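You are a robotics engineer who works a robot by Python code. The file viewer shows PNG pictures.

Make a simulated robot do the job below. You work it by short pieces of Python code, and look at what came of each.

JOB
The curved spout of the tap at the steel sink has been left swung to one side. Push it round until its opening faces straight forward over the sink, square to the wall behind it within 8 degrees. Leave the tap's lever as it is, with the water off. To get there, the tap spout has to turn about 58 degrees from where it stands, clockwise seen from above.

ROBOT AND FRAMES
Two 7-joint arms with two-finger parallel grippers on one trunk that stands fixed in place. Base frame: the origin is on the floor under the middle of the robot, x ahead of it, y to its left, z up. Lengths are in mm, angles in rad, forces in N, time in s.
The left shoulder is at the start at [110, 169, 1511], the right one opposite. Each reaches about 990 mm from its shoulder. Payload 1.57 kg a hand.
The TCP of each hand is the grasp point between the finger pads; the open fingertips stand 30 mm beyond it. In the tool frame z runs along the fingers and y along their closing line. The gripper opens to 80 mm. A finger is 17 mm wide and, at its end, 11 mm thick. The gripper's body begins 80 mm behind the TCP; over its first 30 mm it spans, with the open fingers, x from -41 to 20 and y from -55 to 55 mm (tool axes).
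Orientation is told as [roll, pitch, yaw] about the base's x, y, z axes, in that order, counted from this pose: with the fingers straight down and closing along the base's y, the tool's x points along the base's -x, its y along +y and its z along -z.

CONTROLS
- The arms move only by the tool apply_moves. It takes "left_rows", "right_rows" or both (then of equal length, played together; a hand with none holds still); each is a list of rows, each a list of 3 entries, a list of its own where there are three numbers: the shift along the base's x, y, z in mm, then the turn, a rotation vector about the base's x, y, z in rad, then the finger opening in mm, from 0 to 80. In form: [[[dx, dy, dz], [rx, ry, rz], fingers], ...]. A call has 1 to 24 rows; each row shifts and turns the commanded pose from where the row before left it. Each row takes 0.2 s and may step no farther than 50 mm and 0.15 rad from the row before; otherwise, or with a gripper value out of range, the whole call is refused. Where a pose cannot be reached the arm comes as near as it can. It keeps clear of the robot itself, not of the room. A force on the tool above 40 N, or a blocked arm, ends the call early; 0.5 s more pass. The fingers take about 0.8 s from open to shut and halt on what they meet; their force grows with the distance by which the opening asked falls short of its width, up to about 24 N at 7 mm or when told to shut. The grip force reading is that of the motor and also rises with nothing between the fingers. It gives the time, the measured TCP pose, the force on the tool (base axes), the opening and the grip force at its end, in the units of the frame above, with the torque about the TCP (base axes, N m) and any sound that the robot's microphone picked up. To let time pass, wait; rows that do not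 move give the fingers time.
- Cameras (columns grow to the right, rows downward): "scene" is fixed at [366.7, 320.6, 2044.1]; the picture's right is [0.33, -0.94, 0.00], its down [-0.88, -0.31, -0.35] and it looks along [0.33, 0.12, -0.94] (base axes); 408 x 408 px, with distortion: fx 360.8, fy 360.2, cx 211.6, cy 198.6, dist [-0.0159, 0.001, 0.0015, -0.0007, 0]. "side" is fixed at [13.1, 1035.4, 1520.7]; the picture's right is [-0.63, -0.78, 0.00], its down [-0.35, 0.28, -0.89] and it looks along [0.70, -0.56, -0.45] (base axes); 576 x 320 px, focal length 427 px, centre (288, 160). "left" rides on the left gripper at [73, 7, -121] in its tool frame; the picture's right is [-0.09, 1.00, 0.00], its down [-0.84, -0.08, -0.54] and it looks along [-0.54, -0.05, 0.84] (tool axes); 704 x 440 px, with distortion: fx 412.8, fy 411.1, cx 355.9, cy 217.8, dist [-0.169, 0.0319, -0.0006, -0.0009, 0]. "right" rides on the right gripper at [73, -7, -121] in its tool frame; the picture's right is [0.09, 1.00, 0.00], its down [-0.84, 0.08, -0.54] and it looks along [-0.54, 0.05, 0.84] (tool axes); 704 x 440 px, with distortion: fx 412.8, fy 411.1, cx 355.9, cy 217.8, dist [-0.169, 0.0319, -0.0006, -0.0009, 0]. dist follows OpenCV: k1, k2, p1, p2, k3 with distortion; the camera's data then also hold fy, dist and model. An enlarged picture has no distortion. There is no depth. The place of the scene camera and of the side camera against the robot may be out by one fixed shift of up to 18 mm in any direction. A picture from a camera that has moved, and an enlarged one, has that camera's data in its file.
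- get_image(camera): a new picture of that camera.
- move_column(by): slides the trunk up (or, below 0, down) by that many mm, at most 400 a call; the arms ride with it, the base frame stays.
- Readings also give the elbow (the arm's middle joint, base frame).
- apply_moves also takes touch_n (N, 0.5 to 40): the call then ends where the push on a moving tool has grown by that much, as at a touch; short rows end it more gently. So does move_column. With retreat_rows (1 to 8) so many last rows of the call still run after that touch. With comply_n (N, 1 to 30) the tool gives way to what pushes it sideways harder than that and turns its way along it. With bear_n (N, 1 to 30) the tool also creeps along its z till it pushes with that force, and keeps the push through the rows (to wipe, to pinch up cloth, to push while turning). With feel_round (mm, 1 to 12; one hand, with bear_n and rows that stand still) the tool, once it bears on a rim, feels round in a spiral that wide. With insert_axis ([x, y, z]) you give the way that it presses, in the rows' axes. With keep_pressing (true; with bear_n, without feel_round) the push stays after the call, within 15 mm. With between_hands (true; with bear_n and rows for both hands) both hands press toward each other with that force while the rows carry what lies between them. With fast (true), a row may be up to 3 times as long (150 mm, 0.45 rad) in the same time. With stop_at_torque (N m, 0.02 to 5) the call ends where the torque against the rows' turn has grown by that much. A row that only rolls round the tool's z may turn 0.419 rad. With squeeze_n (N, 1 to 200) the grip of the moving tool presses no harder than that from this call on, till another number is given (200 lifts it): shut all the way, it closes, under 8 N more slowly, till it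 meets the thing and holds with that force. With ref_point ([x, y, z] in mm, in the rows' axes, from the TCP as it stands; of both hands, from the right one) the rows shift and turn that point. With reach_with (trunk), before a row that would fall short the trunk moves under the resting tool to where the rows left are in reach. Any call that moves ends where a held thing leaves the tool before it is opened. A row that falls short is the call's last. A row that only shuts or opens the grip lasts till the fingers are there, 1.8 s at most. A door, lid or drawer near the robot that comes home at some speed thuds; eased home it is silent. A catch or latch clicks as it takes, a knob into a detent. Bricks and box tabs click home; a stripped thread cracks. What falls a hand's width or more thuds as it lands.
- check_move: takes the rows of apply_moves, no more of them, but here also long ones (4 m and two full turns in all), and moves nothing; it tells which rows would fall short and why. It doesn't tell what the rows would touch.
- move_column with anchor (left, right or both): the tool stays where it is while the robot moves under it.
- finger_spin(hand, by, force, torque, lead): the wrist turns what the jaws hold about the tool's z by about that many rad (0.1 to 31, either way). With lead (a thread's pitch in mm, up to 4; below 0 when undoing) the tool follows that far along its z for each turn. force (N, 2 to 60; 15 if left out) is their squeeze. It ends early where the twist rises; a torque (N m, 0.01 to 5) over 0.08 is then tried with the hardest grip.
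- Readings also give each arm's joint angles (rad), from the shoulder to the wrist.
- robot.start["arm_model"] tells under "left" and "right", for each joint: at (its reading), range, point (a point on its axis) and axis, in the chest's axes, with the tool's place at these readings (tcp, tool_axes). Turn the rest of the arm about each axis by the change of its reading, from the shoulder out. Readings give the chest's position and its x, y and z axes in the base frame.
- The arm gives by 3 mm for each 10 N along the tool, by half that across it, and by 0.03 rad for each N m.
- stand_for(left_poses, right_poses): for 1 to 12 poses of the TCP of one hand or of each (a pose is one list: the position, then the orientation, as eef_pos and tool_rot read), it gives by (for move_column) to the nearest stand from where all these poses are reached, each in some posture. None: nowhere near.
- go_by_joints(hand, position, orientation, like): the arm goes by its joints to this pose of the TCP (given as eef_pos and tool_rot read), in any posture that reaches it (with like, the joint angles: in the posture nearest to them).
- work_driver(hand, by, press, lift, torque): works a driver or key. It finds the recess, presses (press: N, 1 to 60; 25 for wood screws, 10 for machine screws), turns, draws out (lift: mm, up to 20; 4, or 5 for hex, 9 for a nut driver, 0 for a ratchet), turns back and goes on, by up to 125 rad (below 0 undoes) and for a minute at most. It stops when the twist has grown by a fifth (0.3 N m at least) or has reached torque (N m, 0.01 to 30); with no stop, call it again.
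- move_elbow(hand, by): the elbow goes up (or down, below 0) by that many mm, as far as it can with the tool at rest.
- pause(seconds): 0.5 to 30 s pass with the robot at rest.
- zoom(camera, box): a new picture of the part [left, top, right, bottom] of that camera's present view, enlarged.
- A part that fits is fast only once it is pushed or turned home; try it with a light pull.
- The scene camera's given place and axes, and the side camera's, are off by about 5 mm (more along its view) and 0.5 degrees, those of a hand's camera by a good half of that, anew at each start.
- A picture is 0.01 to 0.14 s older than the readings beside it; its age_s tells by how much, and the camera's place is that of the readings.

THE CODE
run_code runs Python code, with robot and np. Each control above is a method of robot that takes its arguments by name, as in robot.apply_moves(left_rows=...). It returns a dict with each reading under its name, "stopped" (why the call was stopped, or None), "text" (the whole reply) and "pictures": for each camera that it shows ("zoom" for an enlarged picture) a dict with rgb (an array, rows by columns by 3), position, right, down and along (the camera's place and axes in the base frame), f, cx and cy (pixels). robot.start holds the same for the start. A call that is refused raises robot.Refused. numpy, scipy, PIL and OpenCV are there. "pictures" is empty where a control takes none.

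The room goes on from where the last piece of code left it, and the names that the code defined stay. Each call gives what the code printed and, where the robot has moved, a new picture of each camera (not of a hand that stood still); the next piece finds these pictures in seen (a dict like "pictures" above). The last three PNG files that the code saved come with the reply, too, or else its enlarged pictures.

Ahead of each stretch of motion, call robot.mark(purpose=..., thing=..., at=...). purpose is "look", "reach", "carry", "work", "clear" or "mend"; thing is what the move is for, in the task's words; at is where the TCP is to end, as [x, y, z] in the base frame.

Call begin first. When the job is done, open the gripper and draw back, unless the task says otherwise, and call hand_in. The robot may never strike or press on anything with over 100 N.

Request:
begin()

```text
The code runs in /workdir/runs/start0.
time_s: 0.0
left_eef_pos: [654.5, 169.2, 1253.2]
left_tool_rot: [-0.002, 0.001, -0.001]
left_force: [0.5, 0.2, 0.4]
left_moment: [0.01, 0.02, -0.01]
left_width: 80.0
left_grasp_force: 0.1
left_joint angles: [0.836, 0.644, -0.517, 0.086, 0.354, -0.691, 0.344]
left_elbow: [467.0, 234.6, 1473.1]
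right_eef_pos: [634.7, 30.9, 1254.6]
right_tool_rot: [0.001, 0.002, -0.001]
right_force: [-0.6, 0.2, 0.3]
right_moment: [-0.02, 0.0, -0.02]
right_width: 79.8
right_grasp_force: 0.1
right_joint angles: [0.347, 0.637, -0.443, 0.077, 0.3, -0.691, 0.661]
right_elbow: [479.5, -87.3, 1474.0]
trunk travel left (down, up): [-825.0, 65.0]
chest position: [4.5, 1.7, 1425.8]
chest axes: [[1.0, 0.0, -0.0034], [0.0, 1.0, -0.0006], [0.0034, 0.0006, 1.0]]
at 0 s; pictures: scene, right, left, side
```

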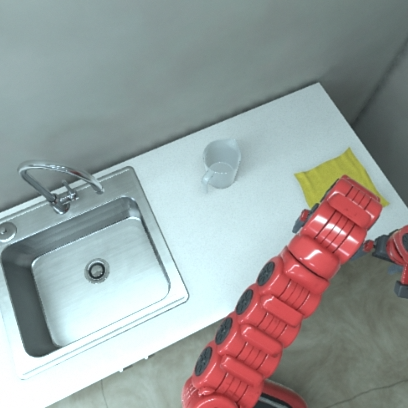

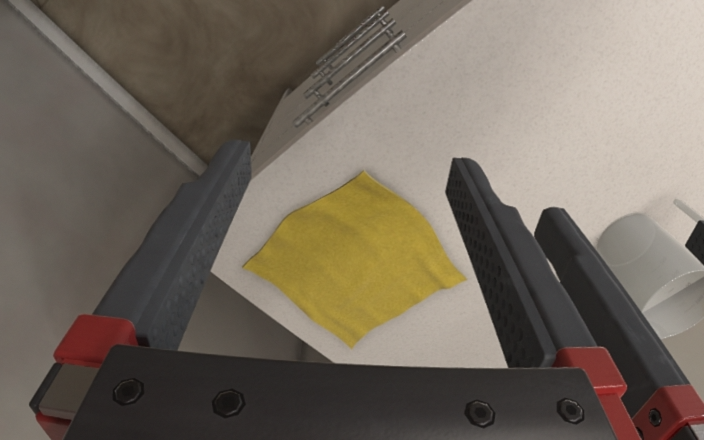

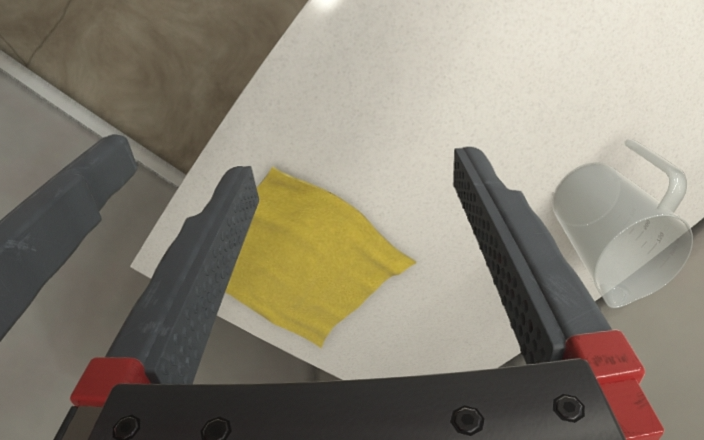

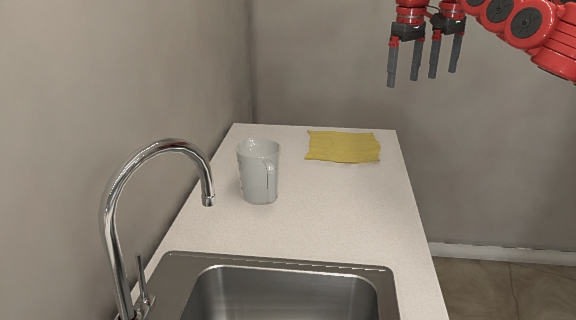

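```python
from PIL import Image
s=robot.start
print(s.keys())
for k,p in s['pictures'].items():
    print(k,{a:b for a,b in p.items() if a!='rgb'})
print(s['arm_model'])
z1=robot.zoom(camera='scene',box=[0,140,130,270])['pictures']['zoom']
z2=robot.zoom(camera='side',box=[70,120,270,320])['pictures']['zoom']
for z in (z1,z2): print(z['rgb'].shape,{a:b for a,b in z.items() if a!='rgb'})
Image.fromarray(z1['rgb']).save('z1.png');Image.fromarray(z2['rgb']).save('z2.png')
z3=robot.zoom(camera='scene',box=[0,0,408,408])['pictures']['zoom']
Image.fromarray(z3['rgb']).save('z3.png');print(z3['rgb'].shape,{a:b for a,b in z3.items() if a!='rgb'})
```

```text
dict_keys(['stopped', 'text', 'time_s', 'left_eef_pos', 'left_tool_rot', 'left_force', 'left_moment', 'left_width', 'left_grasp_force', 'left_joint angles', 'left_elbow', 'right_eef_pos', 'right_tool_rot', 'right_force', 'right_moment', 'right_width', 'right_grasp_force', 'right_joint angles', 'right_elbow', 'trunk travel left (down, up)', 'chest position', 'chest axes', 'pictures', 'arm_model'])
scene {'position': array([ 366.7,  320.6, 2044.1]), 'right': array([ 0.3325, -0.9431,  0.    ]), 'down': array([-0.883 , -0.3113, -0.3513]), 'along': array([ 0.3313,  0.1168, -0.9363]), 'f': 360.8, 'cx': 211.6, 'cy': 198.6, 'fy': 360.2, 'dist': array([-0.0159,  0.001 ,  0.0015, -0.0007,  0.    ]), 'model': 'radial', 'age_s': 0.113}
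right {'position': array([ 559.7,   24. , 1377.6]), 'right': array([-9.220e-02,  9.958e-01, -1.000e-04]), 'down': array([0.8378, 0.0777, 0.5404]), 'along': array([ 0.5381,  0.0498, -0.8415]), 'f': 412.8, 'cx': 355.9, 'cy': 217.8, 'fy': 411.1, 'dist': array([-0.169 ,  0.0319, -0.0006, -0.0009,  0.    ]), 'model': 'radial', 'age_s': 0.102}
left {'position': array([ 581.4,  177. , 1375. ]), 'right': array([ 9.080e-02,  9.958e-01, -3.000e-04]), 'down': array([ 0.8363, -0.0761,  0.543 ]), 'along': array([ 0.5407, -0.0496, -0.8397]), 'f': 412.8, 'cx': 355.9, 'cy': 217.8, 'fy': 411.1, 'dist': array([-0.169 ,  0.0319, -0.0006, -0.0009,  0.    ]), 'model': 'radial', 'age_s': 0.094}
side {'position': array([  13.1, 1035.4, 1520.7]), 'right': array([-0.6259, -0.7799,  0.    ]), 'down': array([-0.3496,  0.2806, -0.8939]), 'along': array([ 0.6971, -0.5595, -0.4483]), 'f': 427.3, 'cx': 288.0, 'cy': 160.0, 'age_s': 0.113}
{'left': {'at': [0.83549, 0.6442, -0.51592, 0.08587, 0.35448, -0.69185, 0.34418], 'range': [[-2.46091, 2.46091], [-0.41888, 0.64577], [-0.62832, 0.62832], [-0.29671, 0.64577], [-2.86234, 2.86234], [-0.68068, 0.68068], [-3.00197, 3.00197]], 'point': [[104.8, 168.5, 86.0], [165.6, 235.3, -60.8], [254.1, 290.9, -22.4], [464.8, 233.1, 47.1], [512.1, 216.1, 75.3], [645.0, 168.5, 47.4], [645.4, 168.5, -12.6]], 'axis': [[-0.0034, -0.0006, 1.0], [2.2249, -2.0124, 0.0065], [-0.4813, -0.5261, 1.8686], [-0.6273, -3.7576, -1.2194], [-0.821, 0.2956, -0.4884], [-1.0127, -2.8239, -0.0065], [-0.0059, -0.0002, 1.0]], 'slides': [False, False, False, False, False, False, False], 'tcp': [646.3, 168.5, -167.6], 'tool_axes': [[-1.0, 0.0001, -0.0059], [0.0001, 1.0, 0.0002], [0.0059, 0.0002, -1.0]]}, 'right': {'at': [0.34645, 0.63739, -0.44419, 0.07662, 0.30072, -0.69202, 0.66218], 'range':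 [[-2.46091, 2.46091], [-0.41888, 0.64577], [-0.62832, 0.62832], [-0.29671, 0.64577], [-2.86234, 2.86234], [-0.68068, 0.68068], [-3.00197, 3.00197]], 'point': [[104.8, -170.2, 85.8], [189.3, -200.5, -62.0], [294.7, -212.3, -24.9], [473.7, -89.0, 48.7], [513.3, -58.0, 76.8], [624.7, 28.7, 48.9], [625.0, 28.8, -11.1]], 'axis': [[0.0034, 0.0006, -1.0], [-1.0188, -2.8217, -0.0051], [0.6364, -0.2264, -1.8825], [1.8907, -3.3668, 1.044], [0.6875, 0.5375, 0.4883], [1.8442, -2.3662, 0.0079], [0.0056, 0.001, -1.0]], 'slides': [False, False, False, False, False, False, False], 'tcp': [625.9, 28.9, -166.1], 'tool_axes': [[-1.0, 0.0, -0.0056], [0.0, 1.0, 0.001], [0.0056, 0.001, -1.0]]}}
(408, 408, 3) {'position': array([ 366.7,  320.6, 2044.1]), 'right': array([ 0.3325, -0.9431,  0.    ]), 'down': array([-0.883 , -0.3113, -0.3513]), 'along': array([ 0.3313,  0.1168, -0.9363]), 'f': 1123.5, 'cx': 662.0, 'cy': 184.5, 'age_s': 0.113}
(320, 576, 3) {'position': array([  13.1, 1035.4, 1520.7]), 'right': array([-0.6259, -0.7799,  0.    ]), 'down': array([-0.3496,  0.2806, -0.8939]), 'along': array([ 0.6971, -0.5595, -0.4483]), 'f': 683.6, 'cx': 460.8, 'cy': 64.0, 'age_s': 0.113}
(408, 408, 3) {'position': array([ 366.7,  320.6, 2044.1]), 'right': array([ 0.3325, -0.9431,  0.    ]), 'down': array([-0.883 , -0.3113, -0.3513]), 'along': array([ 0.3313,  0.1168, -0.9363]), 'f': 356.5, 'cx': 211.2, 'cy': 199.2, 'age_s': 0.113}
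at 0 s; pictures: z1.png, z2.png, z3.png
```

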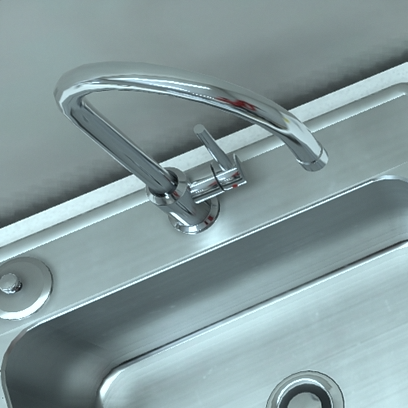

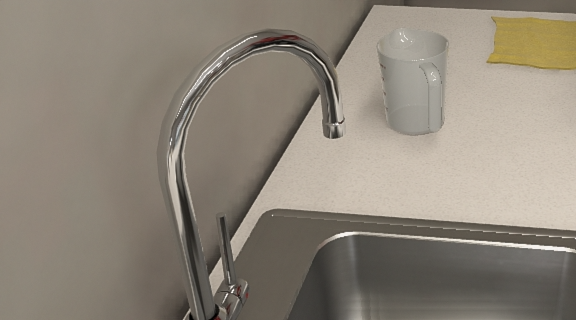

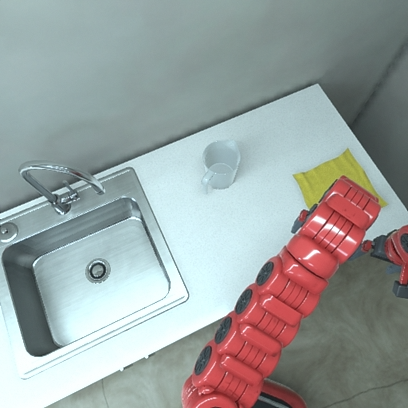

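```python
import cv2
def ray(p,u,v):
    if 'dist' in p:
        K=np.array([[p['f'],0,p['cx']],[0,p['fy'],p['cy']],[0,0,1]])
        x,y=cv2.undistortPointsIter(np.array([[[u,v]]],float),K,np.array(p['dist'],float),None,None,(3,100,1e-9))[0,0]
    else:
        x=(u-p['cx'])/p['f'];y=(v-p['cy'])/p['f']
    d=x*np.array(p['right'])+y*np.array(p['down'])+np.array(p['along'])
    return np.array(p['position'],float),d/np.linalg.norm(d)
def tri(*rs):
    A=np.zeros((3,3));b=np.zeros(3)
    for o,d in rs:
        M=np.eye(3)-np.outer(d,d);A+=M;b+=M@o
    X=np.linalg.solve(A,b)
    return X,[round(float(np.linalg.norm(np.cross(X-o,d))),1) for o,d in rs]
def onz(r,z):
    o,d=r;return o+d*(z-o[2])/d[2]
def proj(p,X):
    X=np.atleast_2d(X)-p['position']
    c=np.stack([X@p['right'],X@p['down'],X@p['along']],1)
    if 'dist' in p:
        K=np.array([[p['f'],0,p['cx']],[0,p['fy'],p['cy']],[0,0,1]])
        return cv2.projectPoints(c,np.zeros(3),np.zeros(3),K,np.array(p['dist'],float))[0][:,0]
    return np.stack([p['cx']+p['f']*c[:,0]/c[:,2],p['cy']+p['f']*c[:,1]/c[:,2]],1)
np.set_printoptions(precision=3,suppress=True)
print('tip',tri(ray(z1,315,163),ray(z2,334,135)))
sc=s['pictures']['scene'];sd=s['pictures']['side']
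print('back corner',tri(ray(sc,319,82.5),ray(sd,233,123.5)))
print('sink corner back',tri(ray(sc,131,166),ray(sd,166,251)))
print('sink corner front',tri(ray(sc,188,300),ray(sd,391,267)))
def big(z,name,k=2):
    Image.fromarray(z['rgb']).resize((z['rgb'].shape[1]*k,z['rgb'].shape[0]*k),Image.BICUBIC).save(name)
z4=robot.zoom(camera='scene',box=[40,160,110,230])['pictures']['zoom'];big(z4,'z4.png')
z5=robot.zoom(camera='side',box=[80,245,215,320])['pictures']['zoom'];big(z5,'z5.png')
z6=robot.zoom(camera='side',box=[90,130,243,215])['pictures']['zoom'];big(z6,'z6.png')
```

```text
tip (array([ 614.073,  738.405, 1103.368]), [1.4, 1.4])
back corner (array([1361.852,  230.081,  900.628]), [1.5, 1.5])
sink corner back (array([790.574, 768.134, 902.802]), [1.8, 1.8])
sink corner front (array([432.217, 419.419, 908.716]), [1.6, 1.6])
at 0 s; pictures: z4.png, z5.png, z6.png
```

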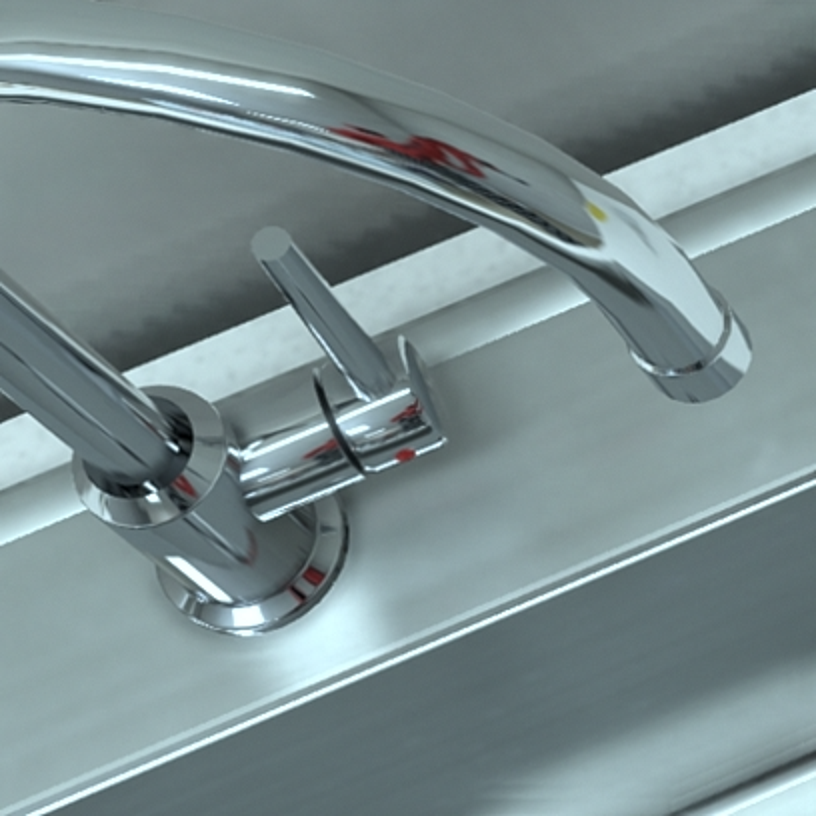

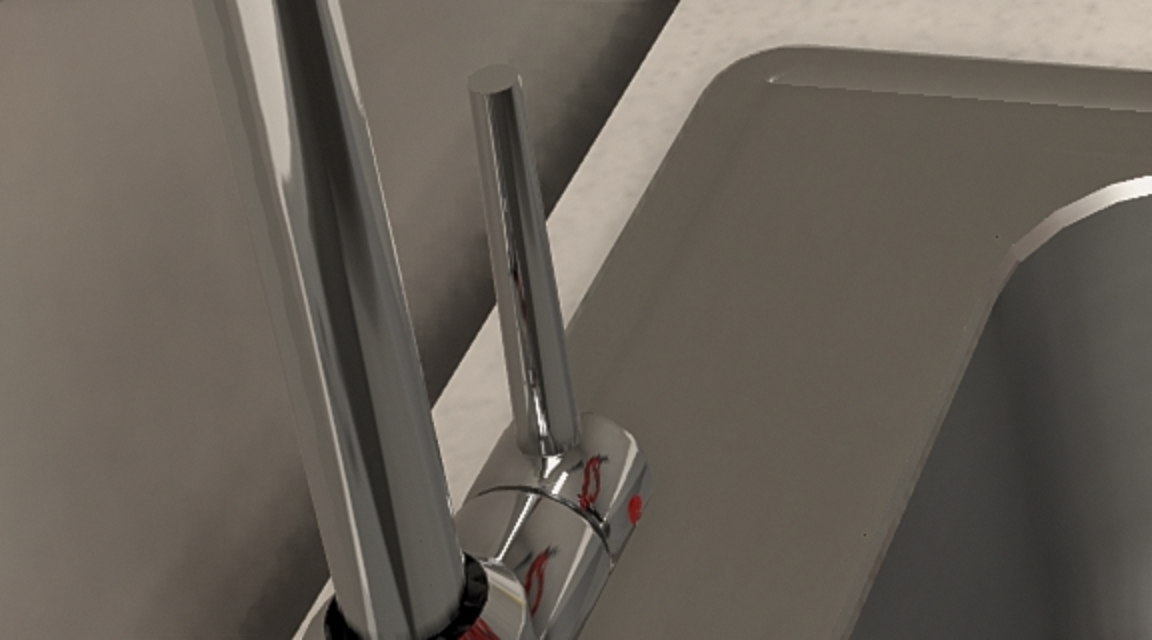

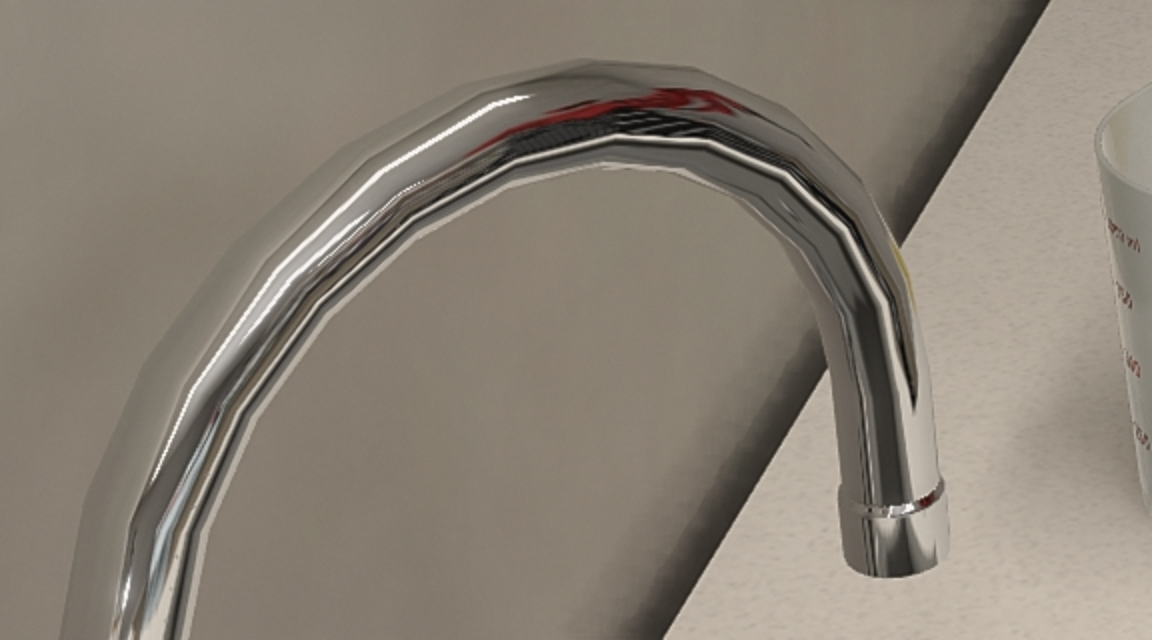

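```python
h=lambda u,v:((u+.5)/2-.5,(v+.5)/2-.5)
print('lever top',tri(ray(z4,*h(271,243)),ray(z5,*h(494,79))))
print('red dot',tri(ray(z4,*h(405,455)),ray(z5,*h(636,509))))
print('collar',tri(ray(z4,*h(139,447)),ray(z5,*h(405,606))))
print('nozzle ring',tri(ray(z4,*h(682,330)),ray(z6,*h(891,490))))
print('nozzle end',tri(ray(z4,*h(701,353)),ray(z6,*h(896,552))))
print('foot',onz(ray(z4,*h(252,546)),905))
for (u,v) in [(0,213),(100,171.5),(200,130.5),(319,82.5)]:print(onz(ray(sc,u,v),903))
a=onz(ray(z4,*h(0,420)),903);b=onz(ray(z4,*h(815,89)),903);print(a,b,np.degrees(np.arctan2(*(b-a)[1::-1])))
a=onz(ray(z4,*h(32,815)),903);b=onz(ray(z4,*h(815,481)),903);print(a,b,np.degrees(np.arctan2(*(b-a)[1::-1])))
a=onz(ray(sd,448,319),903);b=onz(ray(sd,396,130),903);print(a,b,np.degrees(np.arctan2(*(b-a)[1::-1])))
print('jug top',tri(ray(sc,222,156),ray(sd,258,148)))
print('drain',onz(ray(sc,97,271),720))
```

```text
lever top (array([ 620.008,  876.747, 1057.775]), [3.6, 3.6])
red dot (array([601.701, 870.522, 953.873]), [3.6, 3.6])
collar (array([573.362, 923.827, 984.964]), [3.3, 3.3])
nozzle ring (array([ 615.883,  737.95 , 1122.784]), [2.8, 2.8])
nozzle end (array([ 616.294,  738.454, 1105.623]), [3.3, 3.3])
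foot [575.078 927.25  905.   ]
[ 487.396 1112.963  903.   ]
[736.7   862.886 903.   ]
[1006.634  590.946  903.   ]
[1361.347  231.196  903.   ]
[ 585.846 1016.199  903.   ] [762.395 836.903 903.   ] -45.442288086134084
[482.808 949.051 903.   ] [647.812 783.279 903.   ] -45.13322390989584
[276.22  444.441 903.   ] [ 915.838 -208.393  903.   ] -45.585851105415465
jug top (array([ 861.327,  459.649, 1045.085]), [3.1, 3.1])
drain [429.941 786.158 720.   ]
at 0 s; pictures: none, as the robot has not moved
```

```python
L=s['pictures']['left'];Rr=s['pictures']['right']
z7=robot.zoom(camera='side',box=[290,110,416,180])['pictures']['zoom'];big(z7,'z7.png')
z8=robot.zoom(camera='scene',box=[285,125,405,245])['pictures']['zoom'];big(z8,'z8.png')
z9=robot.zoom(camera='side',box=[360,25,486,95])['pictures']['zoom']
def overlay(z,pts,name,k=2,r=3):
    im=cv2.resize(z['rgb'],None,fx=k,fy=k,interpolation=cv2.INTER_CUBIC).copy()
    for u,v in proj(z,np.array(pts,float)):
        if abs(u)<5000 and abs(v)<5000: cv2.circle(im,(int(round((u+.5)*k-.5)),int(round((v+.5)*k-.5))),r,(0,255,0),-1)
    Image.fromarray(im).save(name)
overlay(z9,[[654.5,169.2+45,1223.2],[654.5,169.2-45,1223.2],[634.7,30.9+45,1224.6],[634.7,30.9-45,1224.6]],'z9.png')
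print('cloth a',tri(ray(L,273,166),ray(Rr,364,171)))
print('cloth b',tri(ray(L,416,262),ray(Rr,467,279)))
print('cloth c',tri(ray(L,321,347),ray(Rr,352,348)))
print('counter corner',tri(ray(L,131,266),ray(Rr,206,266)), onz(ray(L,131,266),900), onz(ray(sd,396,130),902))
```

```text
cloth a (array([789.278,  54.926, 913.846]), [3.0, 3.0])
cloth b (array([955.377, 228.747, 914.744]), [4.5, 4.5])
cloth c (array([1120.639,   69.006,  920.816]), [4.5, 4.5])
counter corner (array([ 858.651, -115.279, 1023.504]), [6.2, 6.2]) [ 945.754 -211.879  900.   ] [ 917.299 -210.406  902.   ]
at 0 s; pictures: z7.png, z8.png, z9.png
```

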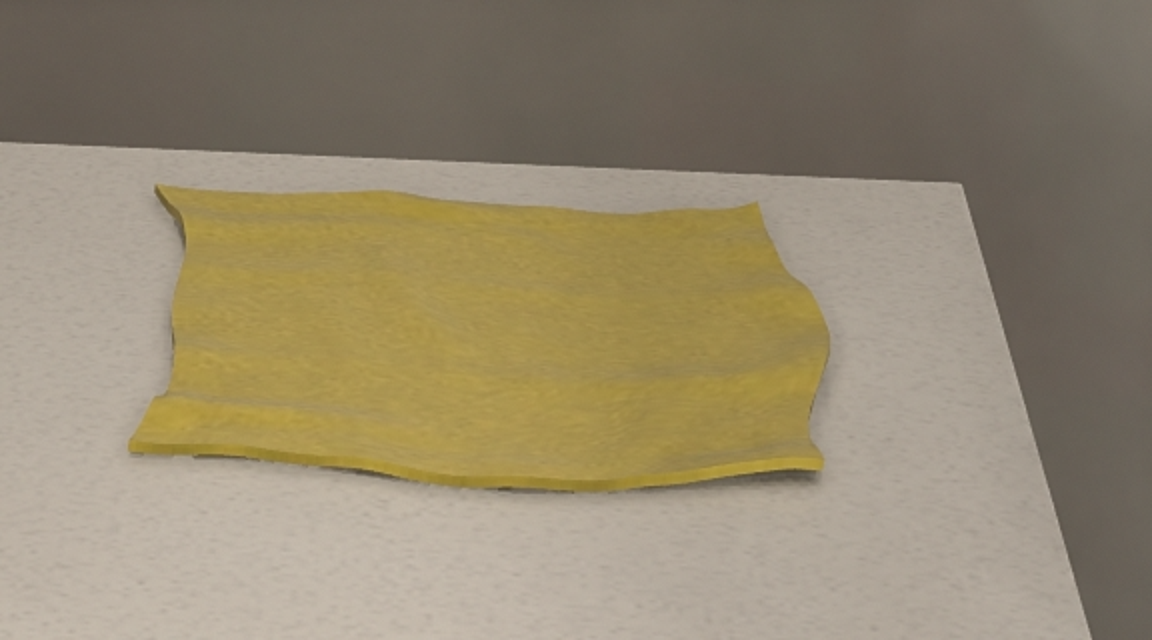

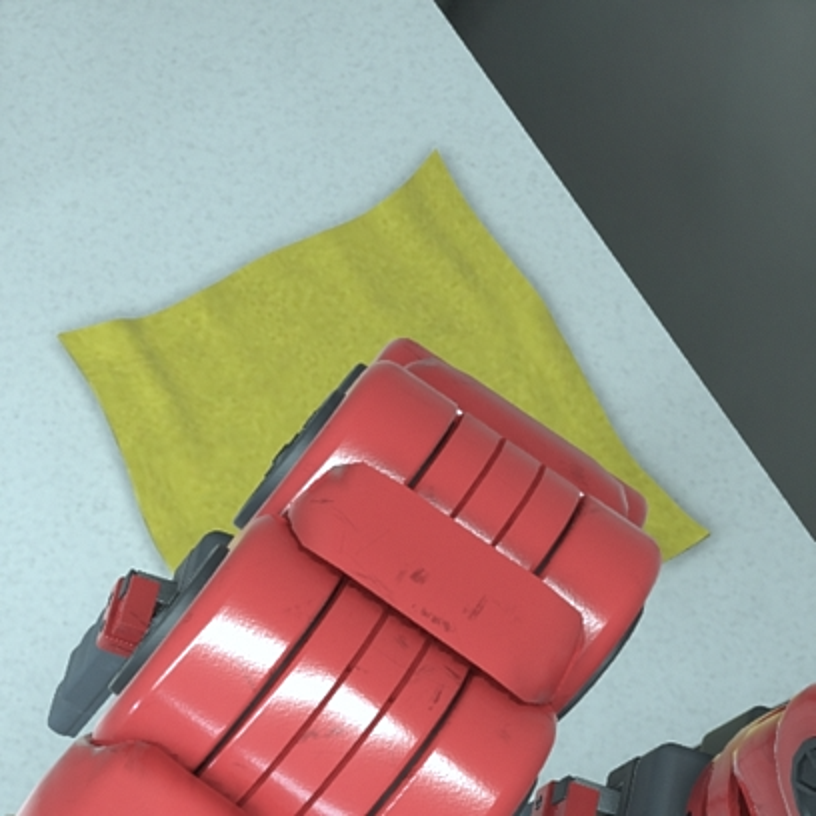

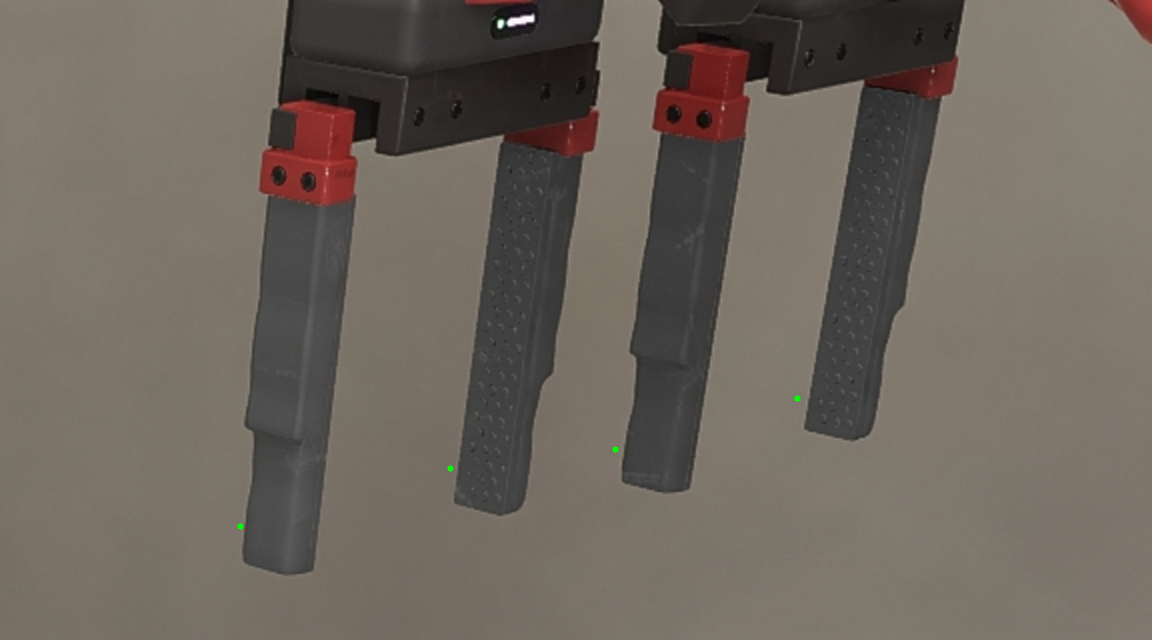

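```python
print('finger',tri(ray(z8,*h(64,724)),ray(z9,*h(280,563))),[654.5,169.2+45,1223.2])
print('cloth b',tri(ray(z8,*h(59,335)),ray(z7,*h(130,442))))
print('cloth c',tri(ray(z8,*h(436,150)),ray(z7,*h(156,184))))
from scipy.spatial.transform import Rotation as Rot, Slerp
R0=np.diag([-1.,1,-1])
def Rof(rpy): return Rot.from_euler('xyz',rpy)
A=np.array([574+12,925+3.])
def pose(th,rad=195,tang=0,z=1150,tilt=45,yawoff=0):
    t=np.radians(th);er=np.array([np.cos(t),np.sin(t)]);et=np.array([-np.sin(t),np.cos(t)])
    p=A+rad*er+tang*et
    return np.array([p[0],p[1],z]),np.array([0,-np.radians(tilt),t+np.pi+np.radians(yawoff)])
p0=np.array(s['left_eef_pos']);r0=Rof(s['left_tool_rot'])
for tilt in (30,45,60):
  for yo in (0,-20):
    ps=[pose(-77.3,rad=230,tang=70,z=1200,tilt=tilt,yawoff=yo),pose(-77.3,tang=45,tilt=tilt,yawoff=yo)]+[pose(t,tang=22,tilt=tilt,yawoff=yo) for t in (-77.3,-97,-117,-135.3)]
    rows=[];p=p0;r=r0
    for q,e in ps:
        rows.append([(q-p).tolist(),(Rof(e)*r.inv()).as_rotvec().tolist(),0]);p=q;r=Rof(e)
    print(tilt,yo,robot.check_move(left_rows=rows)['text'])
    print(robot.stand_for(left_poses=[list(q)+list(e) for q,e in ps])['text'])
```

```text
finger (array([ 645.408,  209.753, 1214.732]), [1.5, 1.5]) [654.5, 214.2, 1223.2]
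cloth b (array([946.352, 223.31 , 908.324]), [3.2, 3.2])
cloth c (array([1115.526,   63.63 ,  910.046]), [2.9, 2.9])
30 0 left hand would fall short: row 1, 2, 3, 4 (row 1: the arm can't take that pose from this posture; short by 215.0 mm and 0.716 rad; another posture of the arm reaches the last pose; with reach_with the robot looks for a place from which the rows are in reach)
by: None
30 -20 left hand would fall short: row 1, 2, 3, 4 (row 1: the arm can't take that pose from this posture; short by 175.0 mm and 0.471 rad; another posture of the arm reaches the last pose; with reach_with the robot looks for a place from which the rows are in reach)
by: None
45 0 left hand would fall short: row 1, 2, 3, 4 (row 1: the arm can't take that pose from this posture; short by 168.0 mm and 0.576 rad; another posture of the arm reaches the last pose; with reach_with the robot looks for a place from which the rows are in reach)
by: None
45 -20 left hand would fall short: row 1, 2, 3 (row 1: the arm can't take that pose from this posture; short by 103.0 mm and 0.297 rad; another posture of the arm reaches the last pose; with reach_with the robot looks for a place from which the rows are in reach)
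by: None
60 0 left hand would fall short: row 1, 2, 3, 4 (row 1: the arm can't take that pose from this posture; short by 135.0 mm and 0.489 rad; another posture of the arm reaches the last pose; with reach_with the robot looks for a place from which the rows are in reach)
by: None
60 -20 left hand would fall short: row 1, 2, 3 (row 1: joint 3, 6 at its end (1 is at the shoulder); short by 422.0 mm and 1.309 rad; another posture of the arm reaches the last pose; with reach_with the robot looks for a place from which the rows are in reach)
by: None
at 0 s; pictures: scene, side
```

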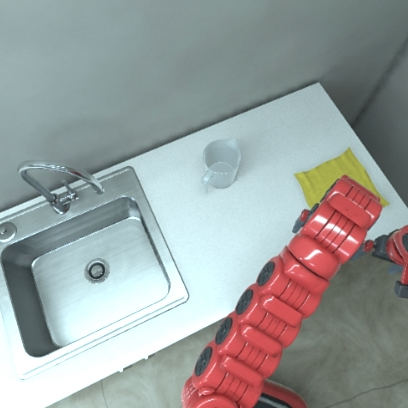

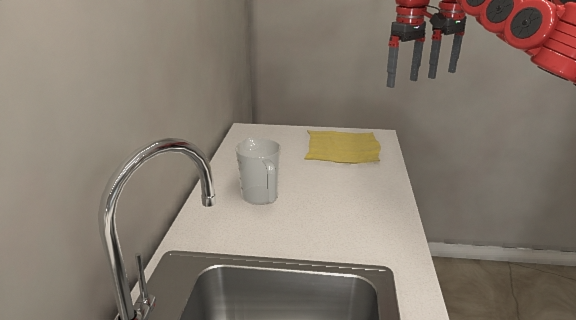

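```python
SH=np.array([9,5,8.]);A=np.array([583,930.])
for tilt in (60,75,90):
  for yo in (0,-15,-30,-45):
    out=[]
    for z in (1150,1200):
      ps=[pose(-77.3,rad=205,tang=40,tilt=tilt,yawoff=yo,z=z)]
      out.append(robot.stand_for(left_poses=[list(q)+list(e) for q,e in ps])['text'])
    print(tilt,yo,out)
def spout(th,Ax=A,Rr_=191,zc=1165,zend=1113,n=13):
    t=np.radians(th);er=np.array([np.cos(t),np.sin(t)])
    pts=[[*Ax,z] for z in np.linspace(993,zc,6)]
    for a in np.linspace(0,np.pi,n): pts.append([*(Ax+er*Rr_/2*(1-np.cos(a))),zc+Rr_/2*np.sin(a)])
    pts+=[[*(Ax+er*Rr_),z] for z in np.linspace(zc,zend,4)]
    return np.array(pts)
overlay(z1,spout(-77.3)-SH,'o1.png');overlay(z2,spout(-77.3)-SH,'o2.png')
```

```text
60 0 ['by: None', 'by: None']
60 -15 ['by: None', 'by: None']
60 -30 ['by: -200.0', 'by: -100.0']
60 -45 ['by: -200.0', 'by: -200.0']
75 0 ['by: None', 'by: None']
75 -15 ['by: None', 'by: None']
75 -30 ['by: -300.0', 'by: -200.0']
75 -45 ['by: -200.0', 'by: -100.0']
90 0 ['by: None', 'by: None']
90 -15 ['by: None', 'by: None']
90 -30 ['by: -300.0', 'by: -300.0']
90 -45 ['by: -200.0', 'by: -200.0']
at 0 s; pictures: scene, side, o1.png, o2.png
```

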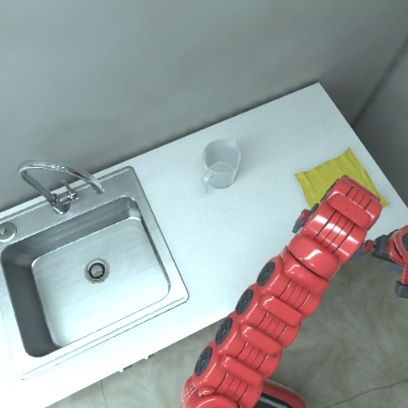

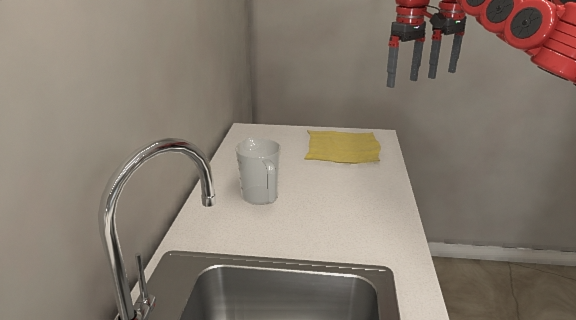

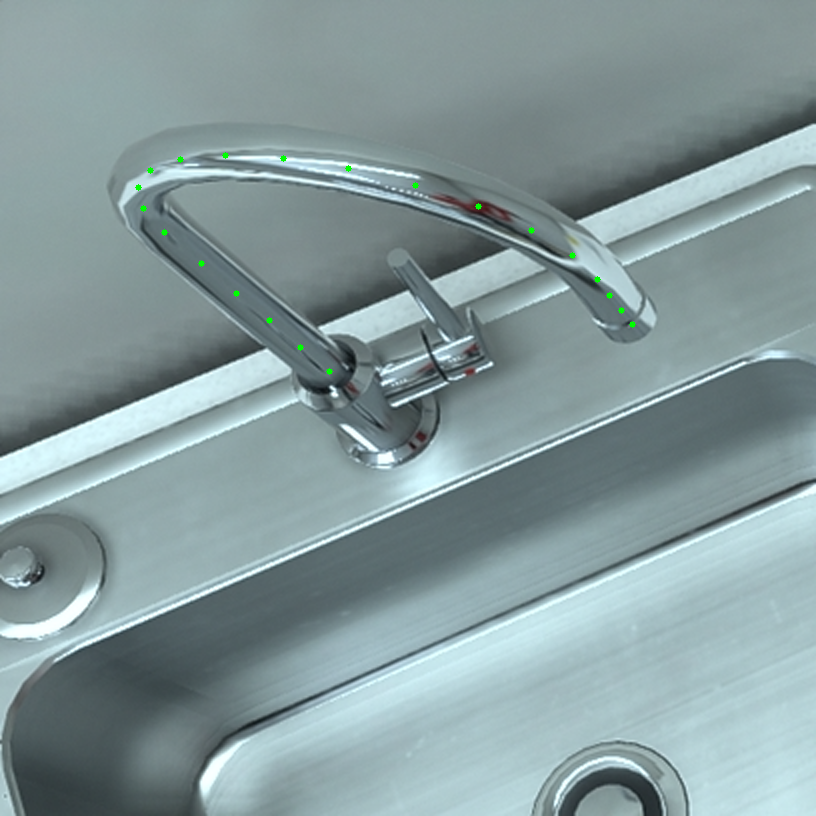

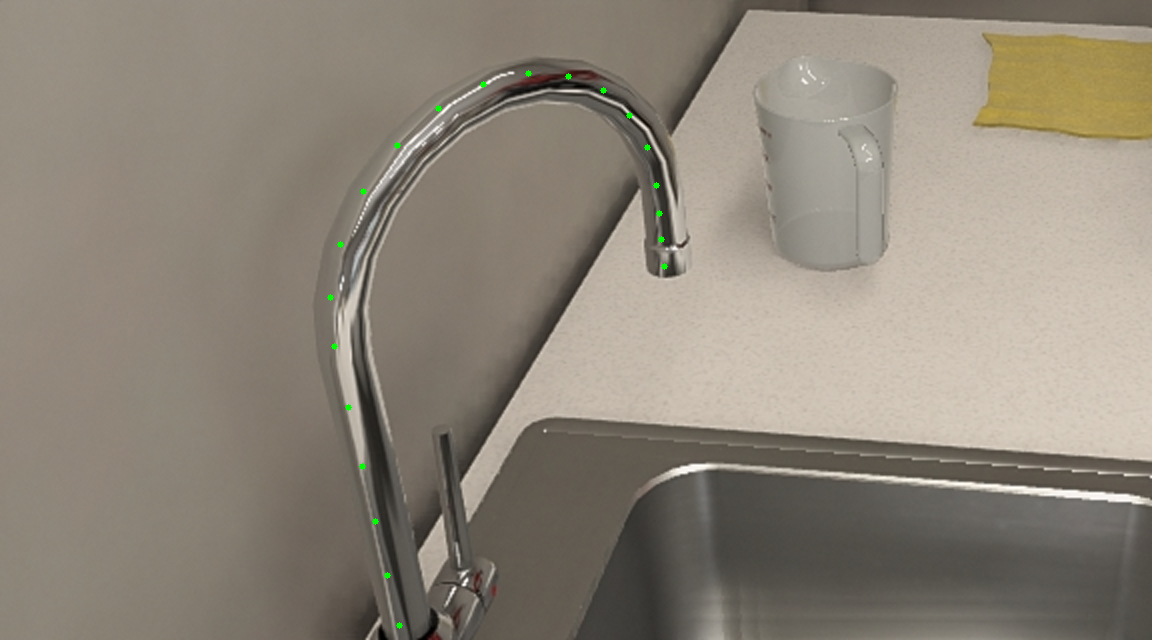

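```python
from scipy.optimize import least_squares
am=s['arm_model']['left']
q0=np.array(am['at']);rng=np.array(am['range']);PT=np.array(am['point']);AX=np.array(am['axis'])
chp=np.array(s['chest position']);chR=np.array(s['chest axes']).T
def fk(q,dz=0,allp=False):
    Rm=np.eye(3);t=np.zeros(3);ps=[]
    for i in range(7):
        ps.append(Rm@PT[i]+t)
        Ri=Rot.from_rotvec(AX[i]*(q[i]-q0[i])).as_matrix()
        t=t+Rm@(PT[i]-Ri@PT[i]);Rm=Rm@Ri
    p=Rm@np.array(am['tcp'])+t
    P=chR@p+chp+[0,0,dz];Rt=chR@Rm@np.array(am['tool_axes']).T
    if allp: return np.array([chR@x+chp+[0,0,dz] for x in ps]+[P])
    return P,Rt
def ik(P,e,dz,qi):
    Rt=Rof(e).as_matrix()@R0
    qi=np.clip(qi,rng[:,0]+1e-3,rng[:,1]-1e-3)
    def f(q):
        p,Rm=fk(q,dz)
        return np.r_[p-P,300*Rot.from_matrix(Rm@Rt.T).as_rotvec(),0.3*(q-qi)]
    r=least_squares(f,qi,bounds=(rng[:,0],rng[:,1]),max_nfev=100)
    return r.x,np.linalg.norm(r.fun[:3]),np.linalg.norm(r.fun[3:6])/300
N0=A+191*np.array([np.cos(np.radians(-77.3)),np.sin(np.radians(-77.3))])
def pose2(th,yaw,tilt,gap,z=1150,back=0,Ax=None,Rs=191):
    Ax=A if Ax is None else Ax
    t=np.radians(th);N=Ax+Rs*np.array([np.cos(t),np.sin(t)])
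    y=np.radians(yaw);f=np.array([np.cos(y),np.sin(y)]);rt=np.array([np.sin(y),-np.cos(y)])
    p=N+rt*gap-f*back
    return np.array([*p,z]),np.array([0,-np.radians(tilt),y])
for dz in (0,-100,-150,-200,-240):
  for tilt in (60,75,90):
    print(dz,tilt,[ (yaw,round(ik(*pose2(-77.3,yaw,tilt,38,z=1155),dz,np.array([0.9,0.3,0,0.1,0,-0.2,0]))[1],1)) for yaw in (50,60,70,75,80,85,90,100)])
```

```text
0 60 [(50, np.float64(0.0)), (60, np.float64(0.0)), (70, np.float64(15.0)), (75, np.float64(25.2)), (80, np.float64(35.6)), (85, np.float64(46.1)), (90, np.float64(56.5)), (100, np.float64(77.2))]
0 75 [(50, np.float64(0.0)), (60, np.float64(0.0)), (70, np.float64(16.7)), (75, np.float64(27.4)), (80, np.float64(38.0)), (85, np.float64(48.8)), (90, np.float64(59.7)), (100, np.float64(81.5))]
0 90 [(50, np.float64(0.0)), (60, np.float64(20.4)), (70, np.float64(21.2)), (75, np.float64(32.2)), (80, np.float64(43.5)), (85, np.float64(54.8)), (90, np.float64(66.2)), (100, np.float64(88.8))]
-100 60 [(50, np.float64(0.0)), (60, np.float64(0.0)), (70, np.float64(5.2)), (75, np.float64(15.4)), (80, np.float64(25.8)), (85, np.float64(36.5)), (90, np.float64(47.1)), (100, np.float64(68.5))]
-100 75 [(50, np.float64(0.0)), (60, np.float64(0.0)), (70, np.float64(0.0)), (75, np.float64(9.2)), (80, np.float64(20.9)), (85, np.float64(32.6)), (90, np.float64(44.3)), (100, np.float64(67.5))]
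-100 90 [(50, np.float64(0.0)), (60, np.float64(0.0)), (70, np.float64(0.0)), (75, np.float64(11.0)), (80, np.float64(23.0)), (85, np.float64(35.1)), (90, np.float64(47.0)), (100, np.float64(70.8))]
-150 60 [(50, np.float64(0.0)), (60, np.float64(0.0)), (70, np.float64(6.3)), (75, np.float64(16.2)), (80, np.float64(26.4)), (85, np.float64(36.9)), (90, np.float64(47.4)), (100, np.float64(68.7))]
-150 75 [(50, np.float64(0.0)), (60, np.float64(0.0)), (70, np.float64(0.0)), (75, np.float64(5.8)), (80, np.float64(17.7)), (85, np.float64(29.6)), (90, np.float64(41.5)), (100, np.float64(65.0))]
-150 90 [(50, np.float64(0.0)), (60, np.float64(0.0)), (70, np.float64(0.0)), (75, np.float64(5.6)), (80, np.float64(17.7)), (85, np.float64(29.8)), (90, np.float64(41.9)), (100, np.float64(65.9))]
-200 60 [(50, np.float64(0.0)), (60, np.float64(0.0)), (70, np.float64(11.0)), (75, np.float64(20.4)), (80, np.float64(30.3)), (85, np.float64(40.5)), (90, np.float64(50.9)), (100, np.float64(71.9))]
-200 75 [(50, np.float64(0.0)), (60, np.float64(0.0)), (70, np.float64(0.0)), (75, np.float64(6.3)), (80, np.float64(18.2)), (85, np.float64(30.1)), (90, np.float64(42.0)), (100, np.float64(65.6))]
-200 90 [(50, np.float64(0.0)), (60, np.float64(0.0)), (70, np.float64(0.0)), (75, np.float64(3.7)), (80, np.float64(15.7)), (85, np.float64(27.8)), (90, np.float64(39.8)), (100, np.float64(63.9))]
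-240 60 [(50, np.float64(0.0)), (60, np.float64(1.1)), (70, np.float64(17.1)), (75, np.float64(26.1)), (80, np.float64(35.7)), (85, np.float64(45.6)), (90, np.float64(55.8)), (100, np.float64(76.4))]
-240 75 [(50, np.float64(0.0)), (60, np.float64(0.0)), (70, np.float64(0.0)), (75, np.float64(9.5)), (80, np.float64(21.2)), (85, np.float64(32.9)), (90, np.float64(44.7)), (100, np.float64(68.1))]
-240 90 [(50, np.float64(0.0)), (60, np.float64(0.0)), (70, np.float64(0.0)), (75, np.float64(4.4)), (80, np.float64(16.4)), (85, np.float64(28.4)), (90, np.float64(40.5)), (100, np.float64(64.5))]
at 0 s; pictures: none, as the robot has not moved
```

```python
def tcp_pose(th,yaw,tilt,gap,back,zc=1148,Ax=None,Rs=191):
    # back: distance of the TCP behind the spout's down leg, along the fingers
    p,e=pose2(th,yaw,tilt,gap,z=zc,Ax=Ax,Rs=Rs)
    tz=Rof(e).as_matrix()@np.array([0,0,-1.])
    return p-tz*back,e
def rows_for(ps,p,r,w=0):
    rows=[]
    for q,e in ps:
        re=e if isinstance(e,Rot) else Rof(e)
        rows.append([(q-p).tolist(),(re*r.inv()).as_rotvec().tolist(),w]);p=q;r=re
    return rows
for tilt in (60,68,75):
  for yaw in (60,64,68,72):
    ps=[tcp_pose(-77.3,yaw,tilt,40,90),tcp_pose(-77.3,yaw,tilt,36,10)]+[tcp_pose(t,yaw+(52-yaw)*(t+77.3)/-58,tilt,22,10) for t in np.linspace(-77.3,-135.3,7)]
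    print(tilt,yaw,robot.check_move(left_rows=rows_for(ps,p0,r0))['text'])
```

```text
60 60 left hand would fall short: row 1, 2, 3, 4, 5, 6, 7, 8, 9 (row 1: joint 3, 6 at its end (1 is at the shoulder); short by 429.0 mm and 1.257 rad; another posture of the arm reaches the last pose; with reach_with the robot looks for a place from which the rows are in reach)
60 64 left hand would fall short: row 1, 2, 3, 4, 5, 6, 7, 8, 9 (row 1: joint 3, 6 at its end (1 is at the shoulder); short by 427.0 mm and 1.292 rad; another posture of the arm reaches the last pose; with reach_with the robot looks for a place from which the rows are in reach)
60 68 left hand would fall short: row 1, 2, 3, 4, 5, 6, 7, 8, 9 (row 1: joint 3, 6 at its end (1 is at the shoulder); short by 427.0 mm and 1.326 rad; another posture of the arm reaches the last pose; with reach_with the robot looks for a place from which the rows are in reach)
60 72 left hand would fall short: row 1, 2, 3, 4, 5, 6, 7, 8, 9 (row 1: joint 3, 6 at its end (1 is at the shoulder); short by 424.0 mm and 1.379 rad; another posture of the arm reaches the last pose; with reach_with the robot looks for a place from which the rows are in reach)
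68 60 left hand would fall short: row 1, 2, 3, 4, 5, 6, 7, 8, 9 (row 1: joint 3, 6 at its end (1 is at the shoulder); short by 437.0 mm and 1.379 rad; another posture of the arm reaches the last pose; with reach_with the robot looks for a place from which the rows are in reach)
68 64 left hand would fall short: row 1, 2, 3, 4, 5, 6, 7, 8, 9 (row 1: joint 3, 6 at its end (1 is at the shoulder); short by 433.0 mm and 1.396 rad; another posture of the arm reaches the last pose; with reach_with the robot looks for a place from which the rows are in reach)
68 68 left hand would fall short: row 1, 2, 3, 4, 5, 6, 7, 8, 9 (row 1: joint 3, 6 at its end (1 is at the shoulder); short by 432.0 mm and 1.431 rad; another posture of the arm reaches the last pose; with reach_with the robot looks for a place from which the rows are in reach)
68 72 left hand would fall short: row 1, 2, 3, 4, 5, 6, 7, 8, 9 (row 1: joint 3, 6 at its end (1 is at the shoulder); short by 430.0 mm and 1.484 rad; another posture of the arm reaches the last pose; with reach_with the robot looks for a place from which the rows are in reach)
75 60 left hand would fall short: row 1, 2, 3, 4, 5, 6, 7, 8, 9 (row 1: joint 3, 6 at its end (1 is at the shoulder); short by 439.0 mm and 1.466 rad; another posture of the arm reaches the last pose; with reach_with the robot looks for a place from which the rows are in reach)
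75 64 left hand would fall short: row 1, 2, 3, 4, 5, 6, 7, 8, 9 (row 1: joint 3, 6 at its end (1 is at the shoulder); short by 438.0 mm and 1.501 rad; another posture of the arm reaches the last pose; with reach_with the robot looks for a place from which the rows are in reach)
75 68 left hand would fall short: row 1, 2, 3, 4, 5, 6, 7, 8, 9 (row 1: joint 3, 6 at its end (1 is at the shoulder); short by 436.0 mm and 1.536 rad; another posture of the arm reaches the last pose; with reach_with the robot looks for a place from which the rows are in reach)
75 72 left hand would fall short: row 1, 2, 3, 4, 5, 6, 7, 8, 9 (row 1: joint 3, 6 at its end (1 is at the shoulder); short by 436.0 mm and 1.571 rad; another posture of the arm reaches the last pose; with reach_with the robot looks for a place from which the rows are in reach)
at 0 s; pictures: scene, side
```

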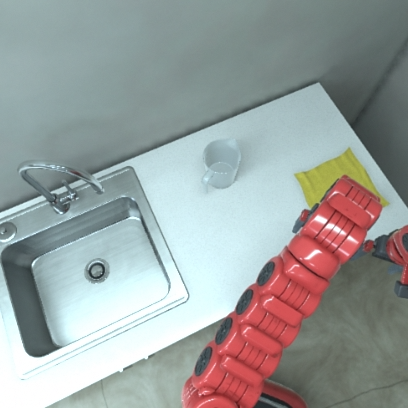

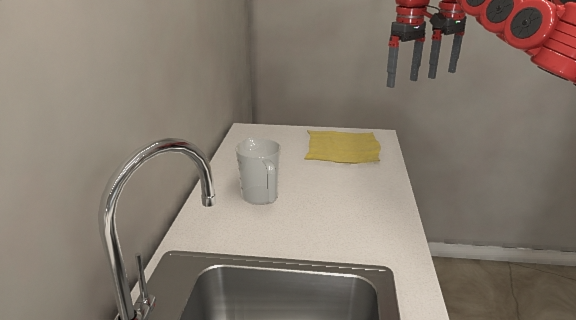

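```python
def arc_path(P,e,qs,p_s,r_s,dz=0,n=20):
    qg,ep,er=ik(P,e,dz,np.array([0.85,0.3,-0.1,0.1,0.1,-0.3,0]))
    ps=[]
    Ps,Rs_=fk(qs,dz);Pg,Rg=fk(qg,dz)
    u=np.linspace(0,1,n+1)[1:];u=0.25*u+0.75*(3*u**2-2*u**3)
    for a in u:
        p,Rm=fk(qs+(qg-qs)*a,dz)
        ps.append((p+(1-a)*(p_s-Ps)+a*(P-Pg),Rot.from_matrix(Rm@R0)))
    ps[-1]=(P,Rof(e))
    return ps,qg,ep
for tilt in (60,68,75):
  for yaw in (60,64,68,72):
    ap,qg,ep=arc_path(*tcp_pose(-77.3,yaw-6,tilt,75,45),q0,p0,r0,n=15)
    ps=ap+[tcp_pose(-77.3,yaw,tilt,36,12)]+[tcp_pose(t,yaw+(55-yaw)*(t+77.3)/-58,tilt,22,10) for t in np.linspace(-77.3,-135.3,7)]
    print(tilt,yaw,qg,round(ep,1),robot.check_move(left_rows=rows_for(ps,p0,r0))['text'])
for p,r in ap: print(p,r.as_euler('xyz',degrees=True))
```

```text
60 60 [ 0.661  0.332  0.015  0.363 -0.216 -0.475  0.176] 0.0 every row is in reach
60 64 [ 0.609  0.347  0.027  0.33  -0.299 -0.454  0.272] 0.0 every row is in reach
60 68 [ 0.559  0.368  0.038  0.285 -0.389 -0.426  0.388] 0.0 every row is in reach
60 72 [ 0.553  0.397  0.012  0.221 -0.534 -0.389  0.551] 0.0 every row is in reach
68 60 [ 0.664  0.3   -0.002  0.381 -0.275 -0.42   0.191] 0.0 every row is in reach
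68 64 [ 0.605  0.315  0.012  0.348 -0.379 -0.402  0.307] 0.0 every row is in reach
68 68 [ 0.545  0.335  0.028  0.302 -0.488 -0.378  0.448] 0.0 every row is in reach
68 72 [ 0.525  0.364  0.009  0.236 -0.661 -0.346  0.642] 0.0 every row is in reach
75 60 [ 0.679  0.277 -0.029  0.381 -0.349 -0.358  0.214] 0.0 every row is in reach
75 64 [ 0.609  0.293 -0.01   0.345 -0.483 -0.341  0.368] 0.0 every row is in reach
75 68 [ 0.538  0.316  0.01   0.291 -0.635 -0.318  0.566] 0.0 every row is in reach
75 72 [ 0.545  0.349 -0.037  0.205 -0.939 -0.286  0.888] 0.0 every row is in reach
[ 668.334  177.497 1252.451] [-0.513 -2.557  2.475]
[ 690.419  192.938 1250.87 ] [-1.426 -6.394  6.714]
[ 717.802  216.733 1247.905] [ -2.797 -11.195  12.588]
[ 746.808  249.917 1242.726] [ -4.589 -16.524  19.927]
[ 773.259  292.635 1234.5  ] [ -6.661 -22.055  28.432]
[ 793.041  343.614 1222.862] [ -8.782 -27.638  37.632]
[ 802.946  400.03  1208.378] [-10.696 -33.299  46.914]
[ 801.504  457.926 1192.663] [-12.198 -39.158  55.612]
[ 789.442  513.04  1177.978] [-13.153 -45.301  63.109]
[ 769.481  561.727 1166.429] [-13.448 -51.663  68.9  ]
[ 745.513  601.638 1159.201] [-12.909 -58.001  72.596]
[ 721.516  631.943 1156.225] [-11.252 -63.93   73.906]
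[ 700.682  653.126 1156.378] [ -8.206 -68.998  72.723]
[ 685.074  666.481 1158.038] [ -3.973 -72.784  69.513]
[ 675.827  673.459 1159.647] [  0. -75.  66.]
at 0 s; pictures: scene, side
```

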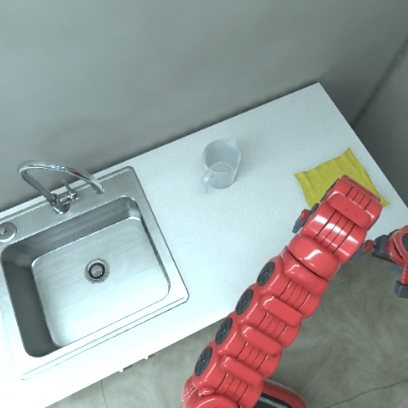

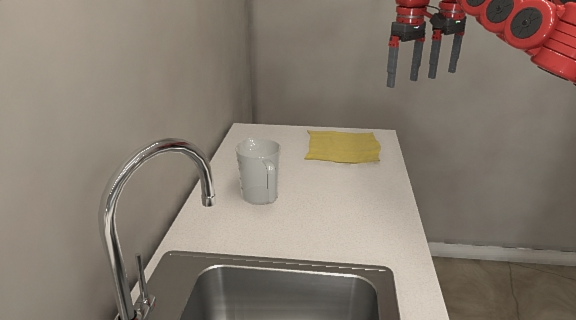

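```python
tilt=68;yaw=68
Pp,ep_=tcp_pose(-77.3,65,tilt,62,45)
ap,qg,ep=arc_path(Pp,ep_,q0,p0,r0,n=20)
rows=rows_for(ap,p0,r0)
for i,r in enumerate(rows): r[2]=max(0,80-10*(i+1))
print(max(np.linalg.norm(r[0]) for r in rows),max(np.linalg.norm(r[1]) for r in rows))
rest=[tcp_pose(-77.3,yaw,tilt,22,10),tcp_pose(-97,64,tilt,22,10),tcp_pose(-116,60,tilt,22,10),tcp_pose(-135.3,55,tilt,22,10)]
c=robot.check_move(left_rows=rows_for(ap+rest,p0,r0))['text'];print(c)
if c.startswith('every'):
    robot.mark(purpose='reach',thing='tap spout',at=Pp.tolist())
    m=robot.apply_moves(left_rows=rows);print(m['text']);print(Pp,ep_)
```

```text
45.817523521705894 0.12161925818908224
every row is in reach
time_s: 5.4
left_eef_pos: [661.4, 681.3, 1165.9]
left_tool_rot: [0.001, -1.185, 1.136]
left_force: [0.6, 0.4, 0.3]
left_moment: [-0.04, 0.01, -0.02]
left_width: 0.1
left_grasp_force: 18.8
left_joint angles: [0.595, 0.309, -0.028, 0.265, -0.686, -0.325, 0.641]
left_elbow: [413.1, 359.3, 1201.4]
right_eef_pos: [633.3, 31.4, 1254.9]
right_tool_rot: [-0.001, 0.002, -0.001]
right_force: [-0.5, -0.2, 0.8]
right_moment: [0.0, -0.02, 0.02]
right_width: 79.8
right_grasp_force: 0.1
right_joint angles: [0.347, 0.637, -0.445, 0.075, 0.302, -0.691, 0.661]
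right_elbow: [479.5, -87.3, 1474.0]
left joints allow a turn about the tool's z of: [3.665, -2.269]
trunk travel left (down, up): [-825.0, 65.0]
chest position: [4.9, 2.8, 1427.2]
chest axes: [[1.0, 0.0, -0.0032], [0.0, 1.0, -0.0011], [0.0032, 0.0011, 1.0]]
[ 663.549  679.656 1164.857] [ 0.    -1.187  1.134]
at 5 s; pictures: scene, left, side
```

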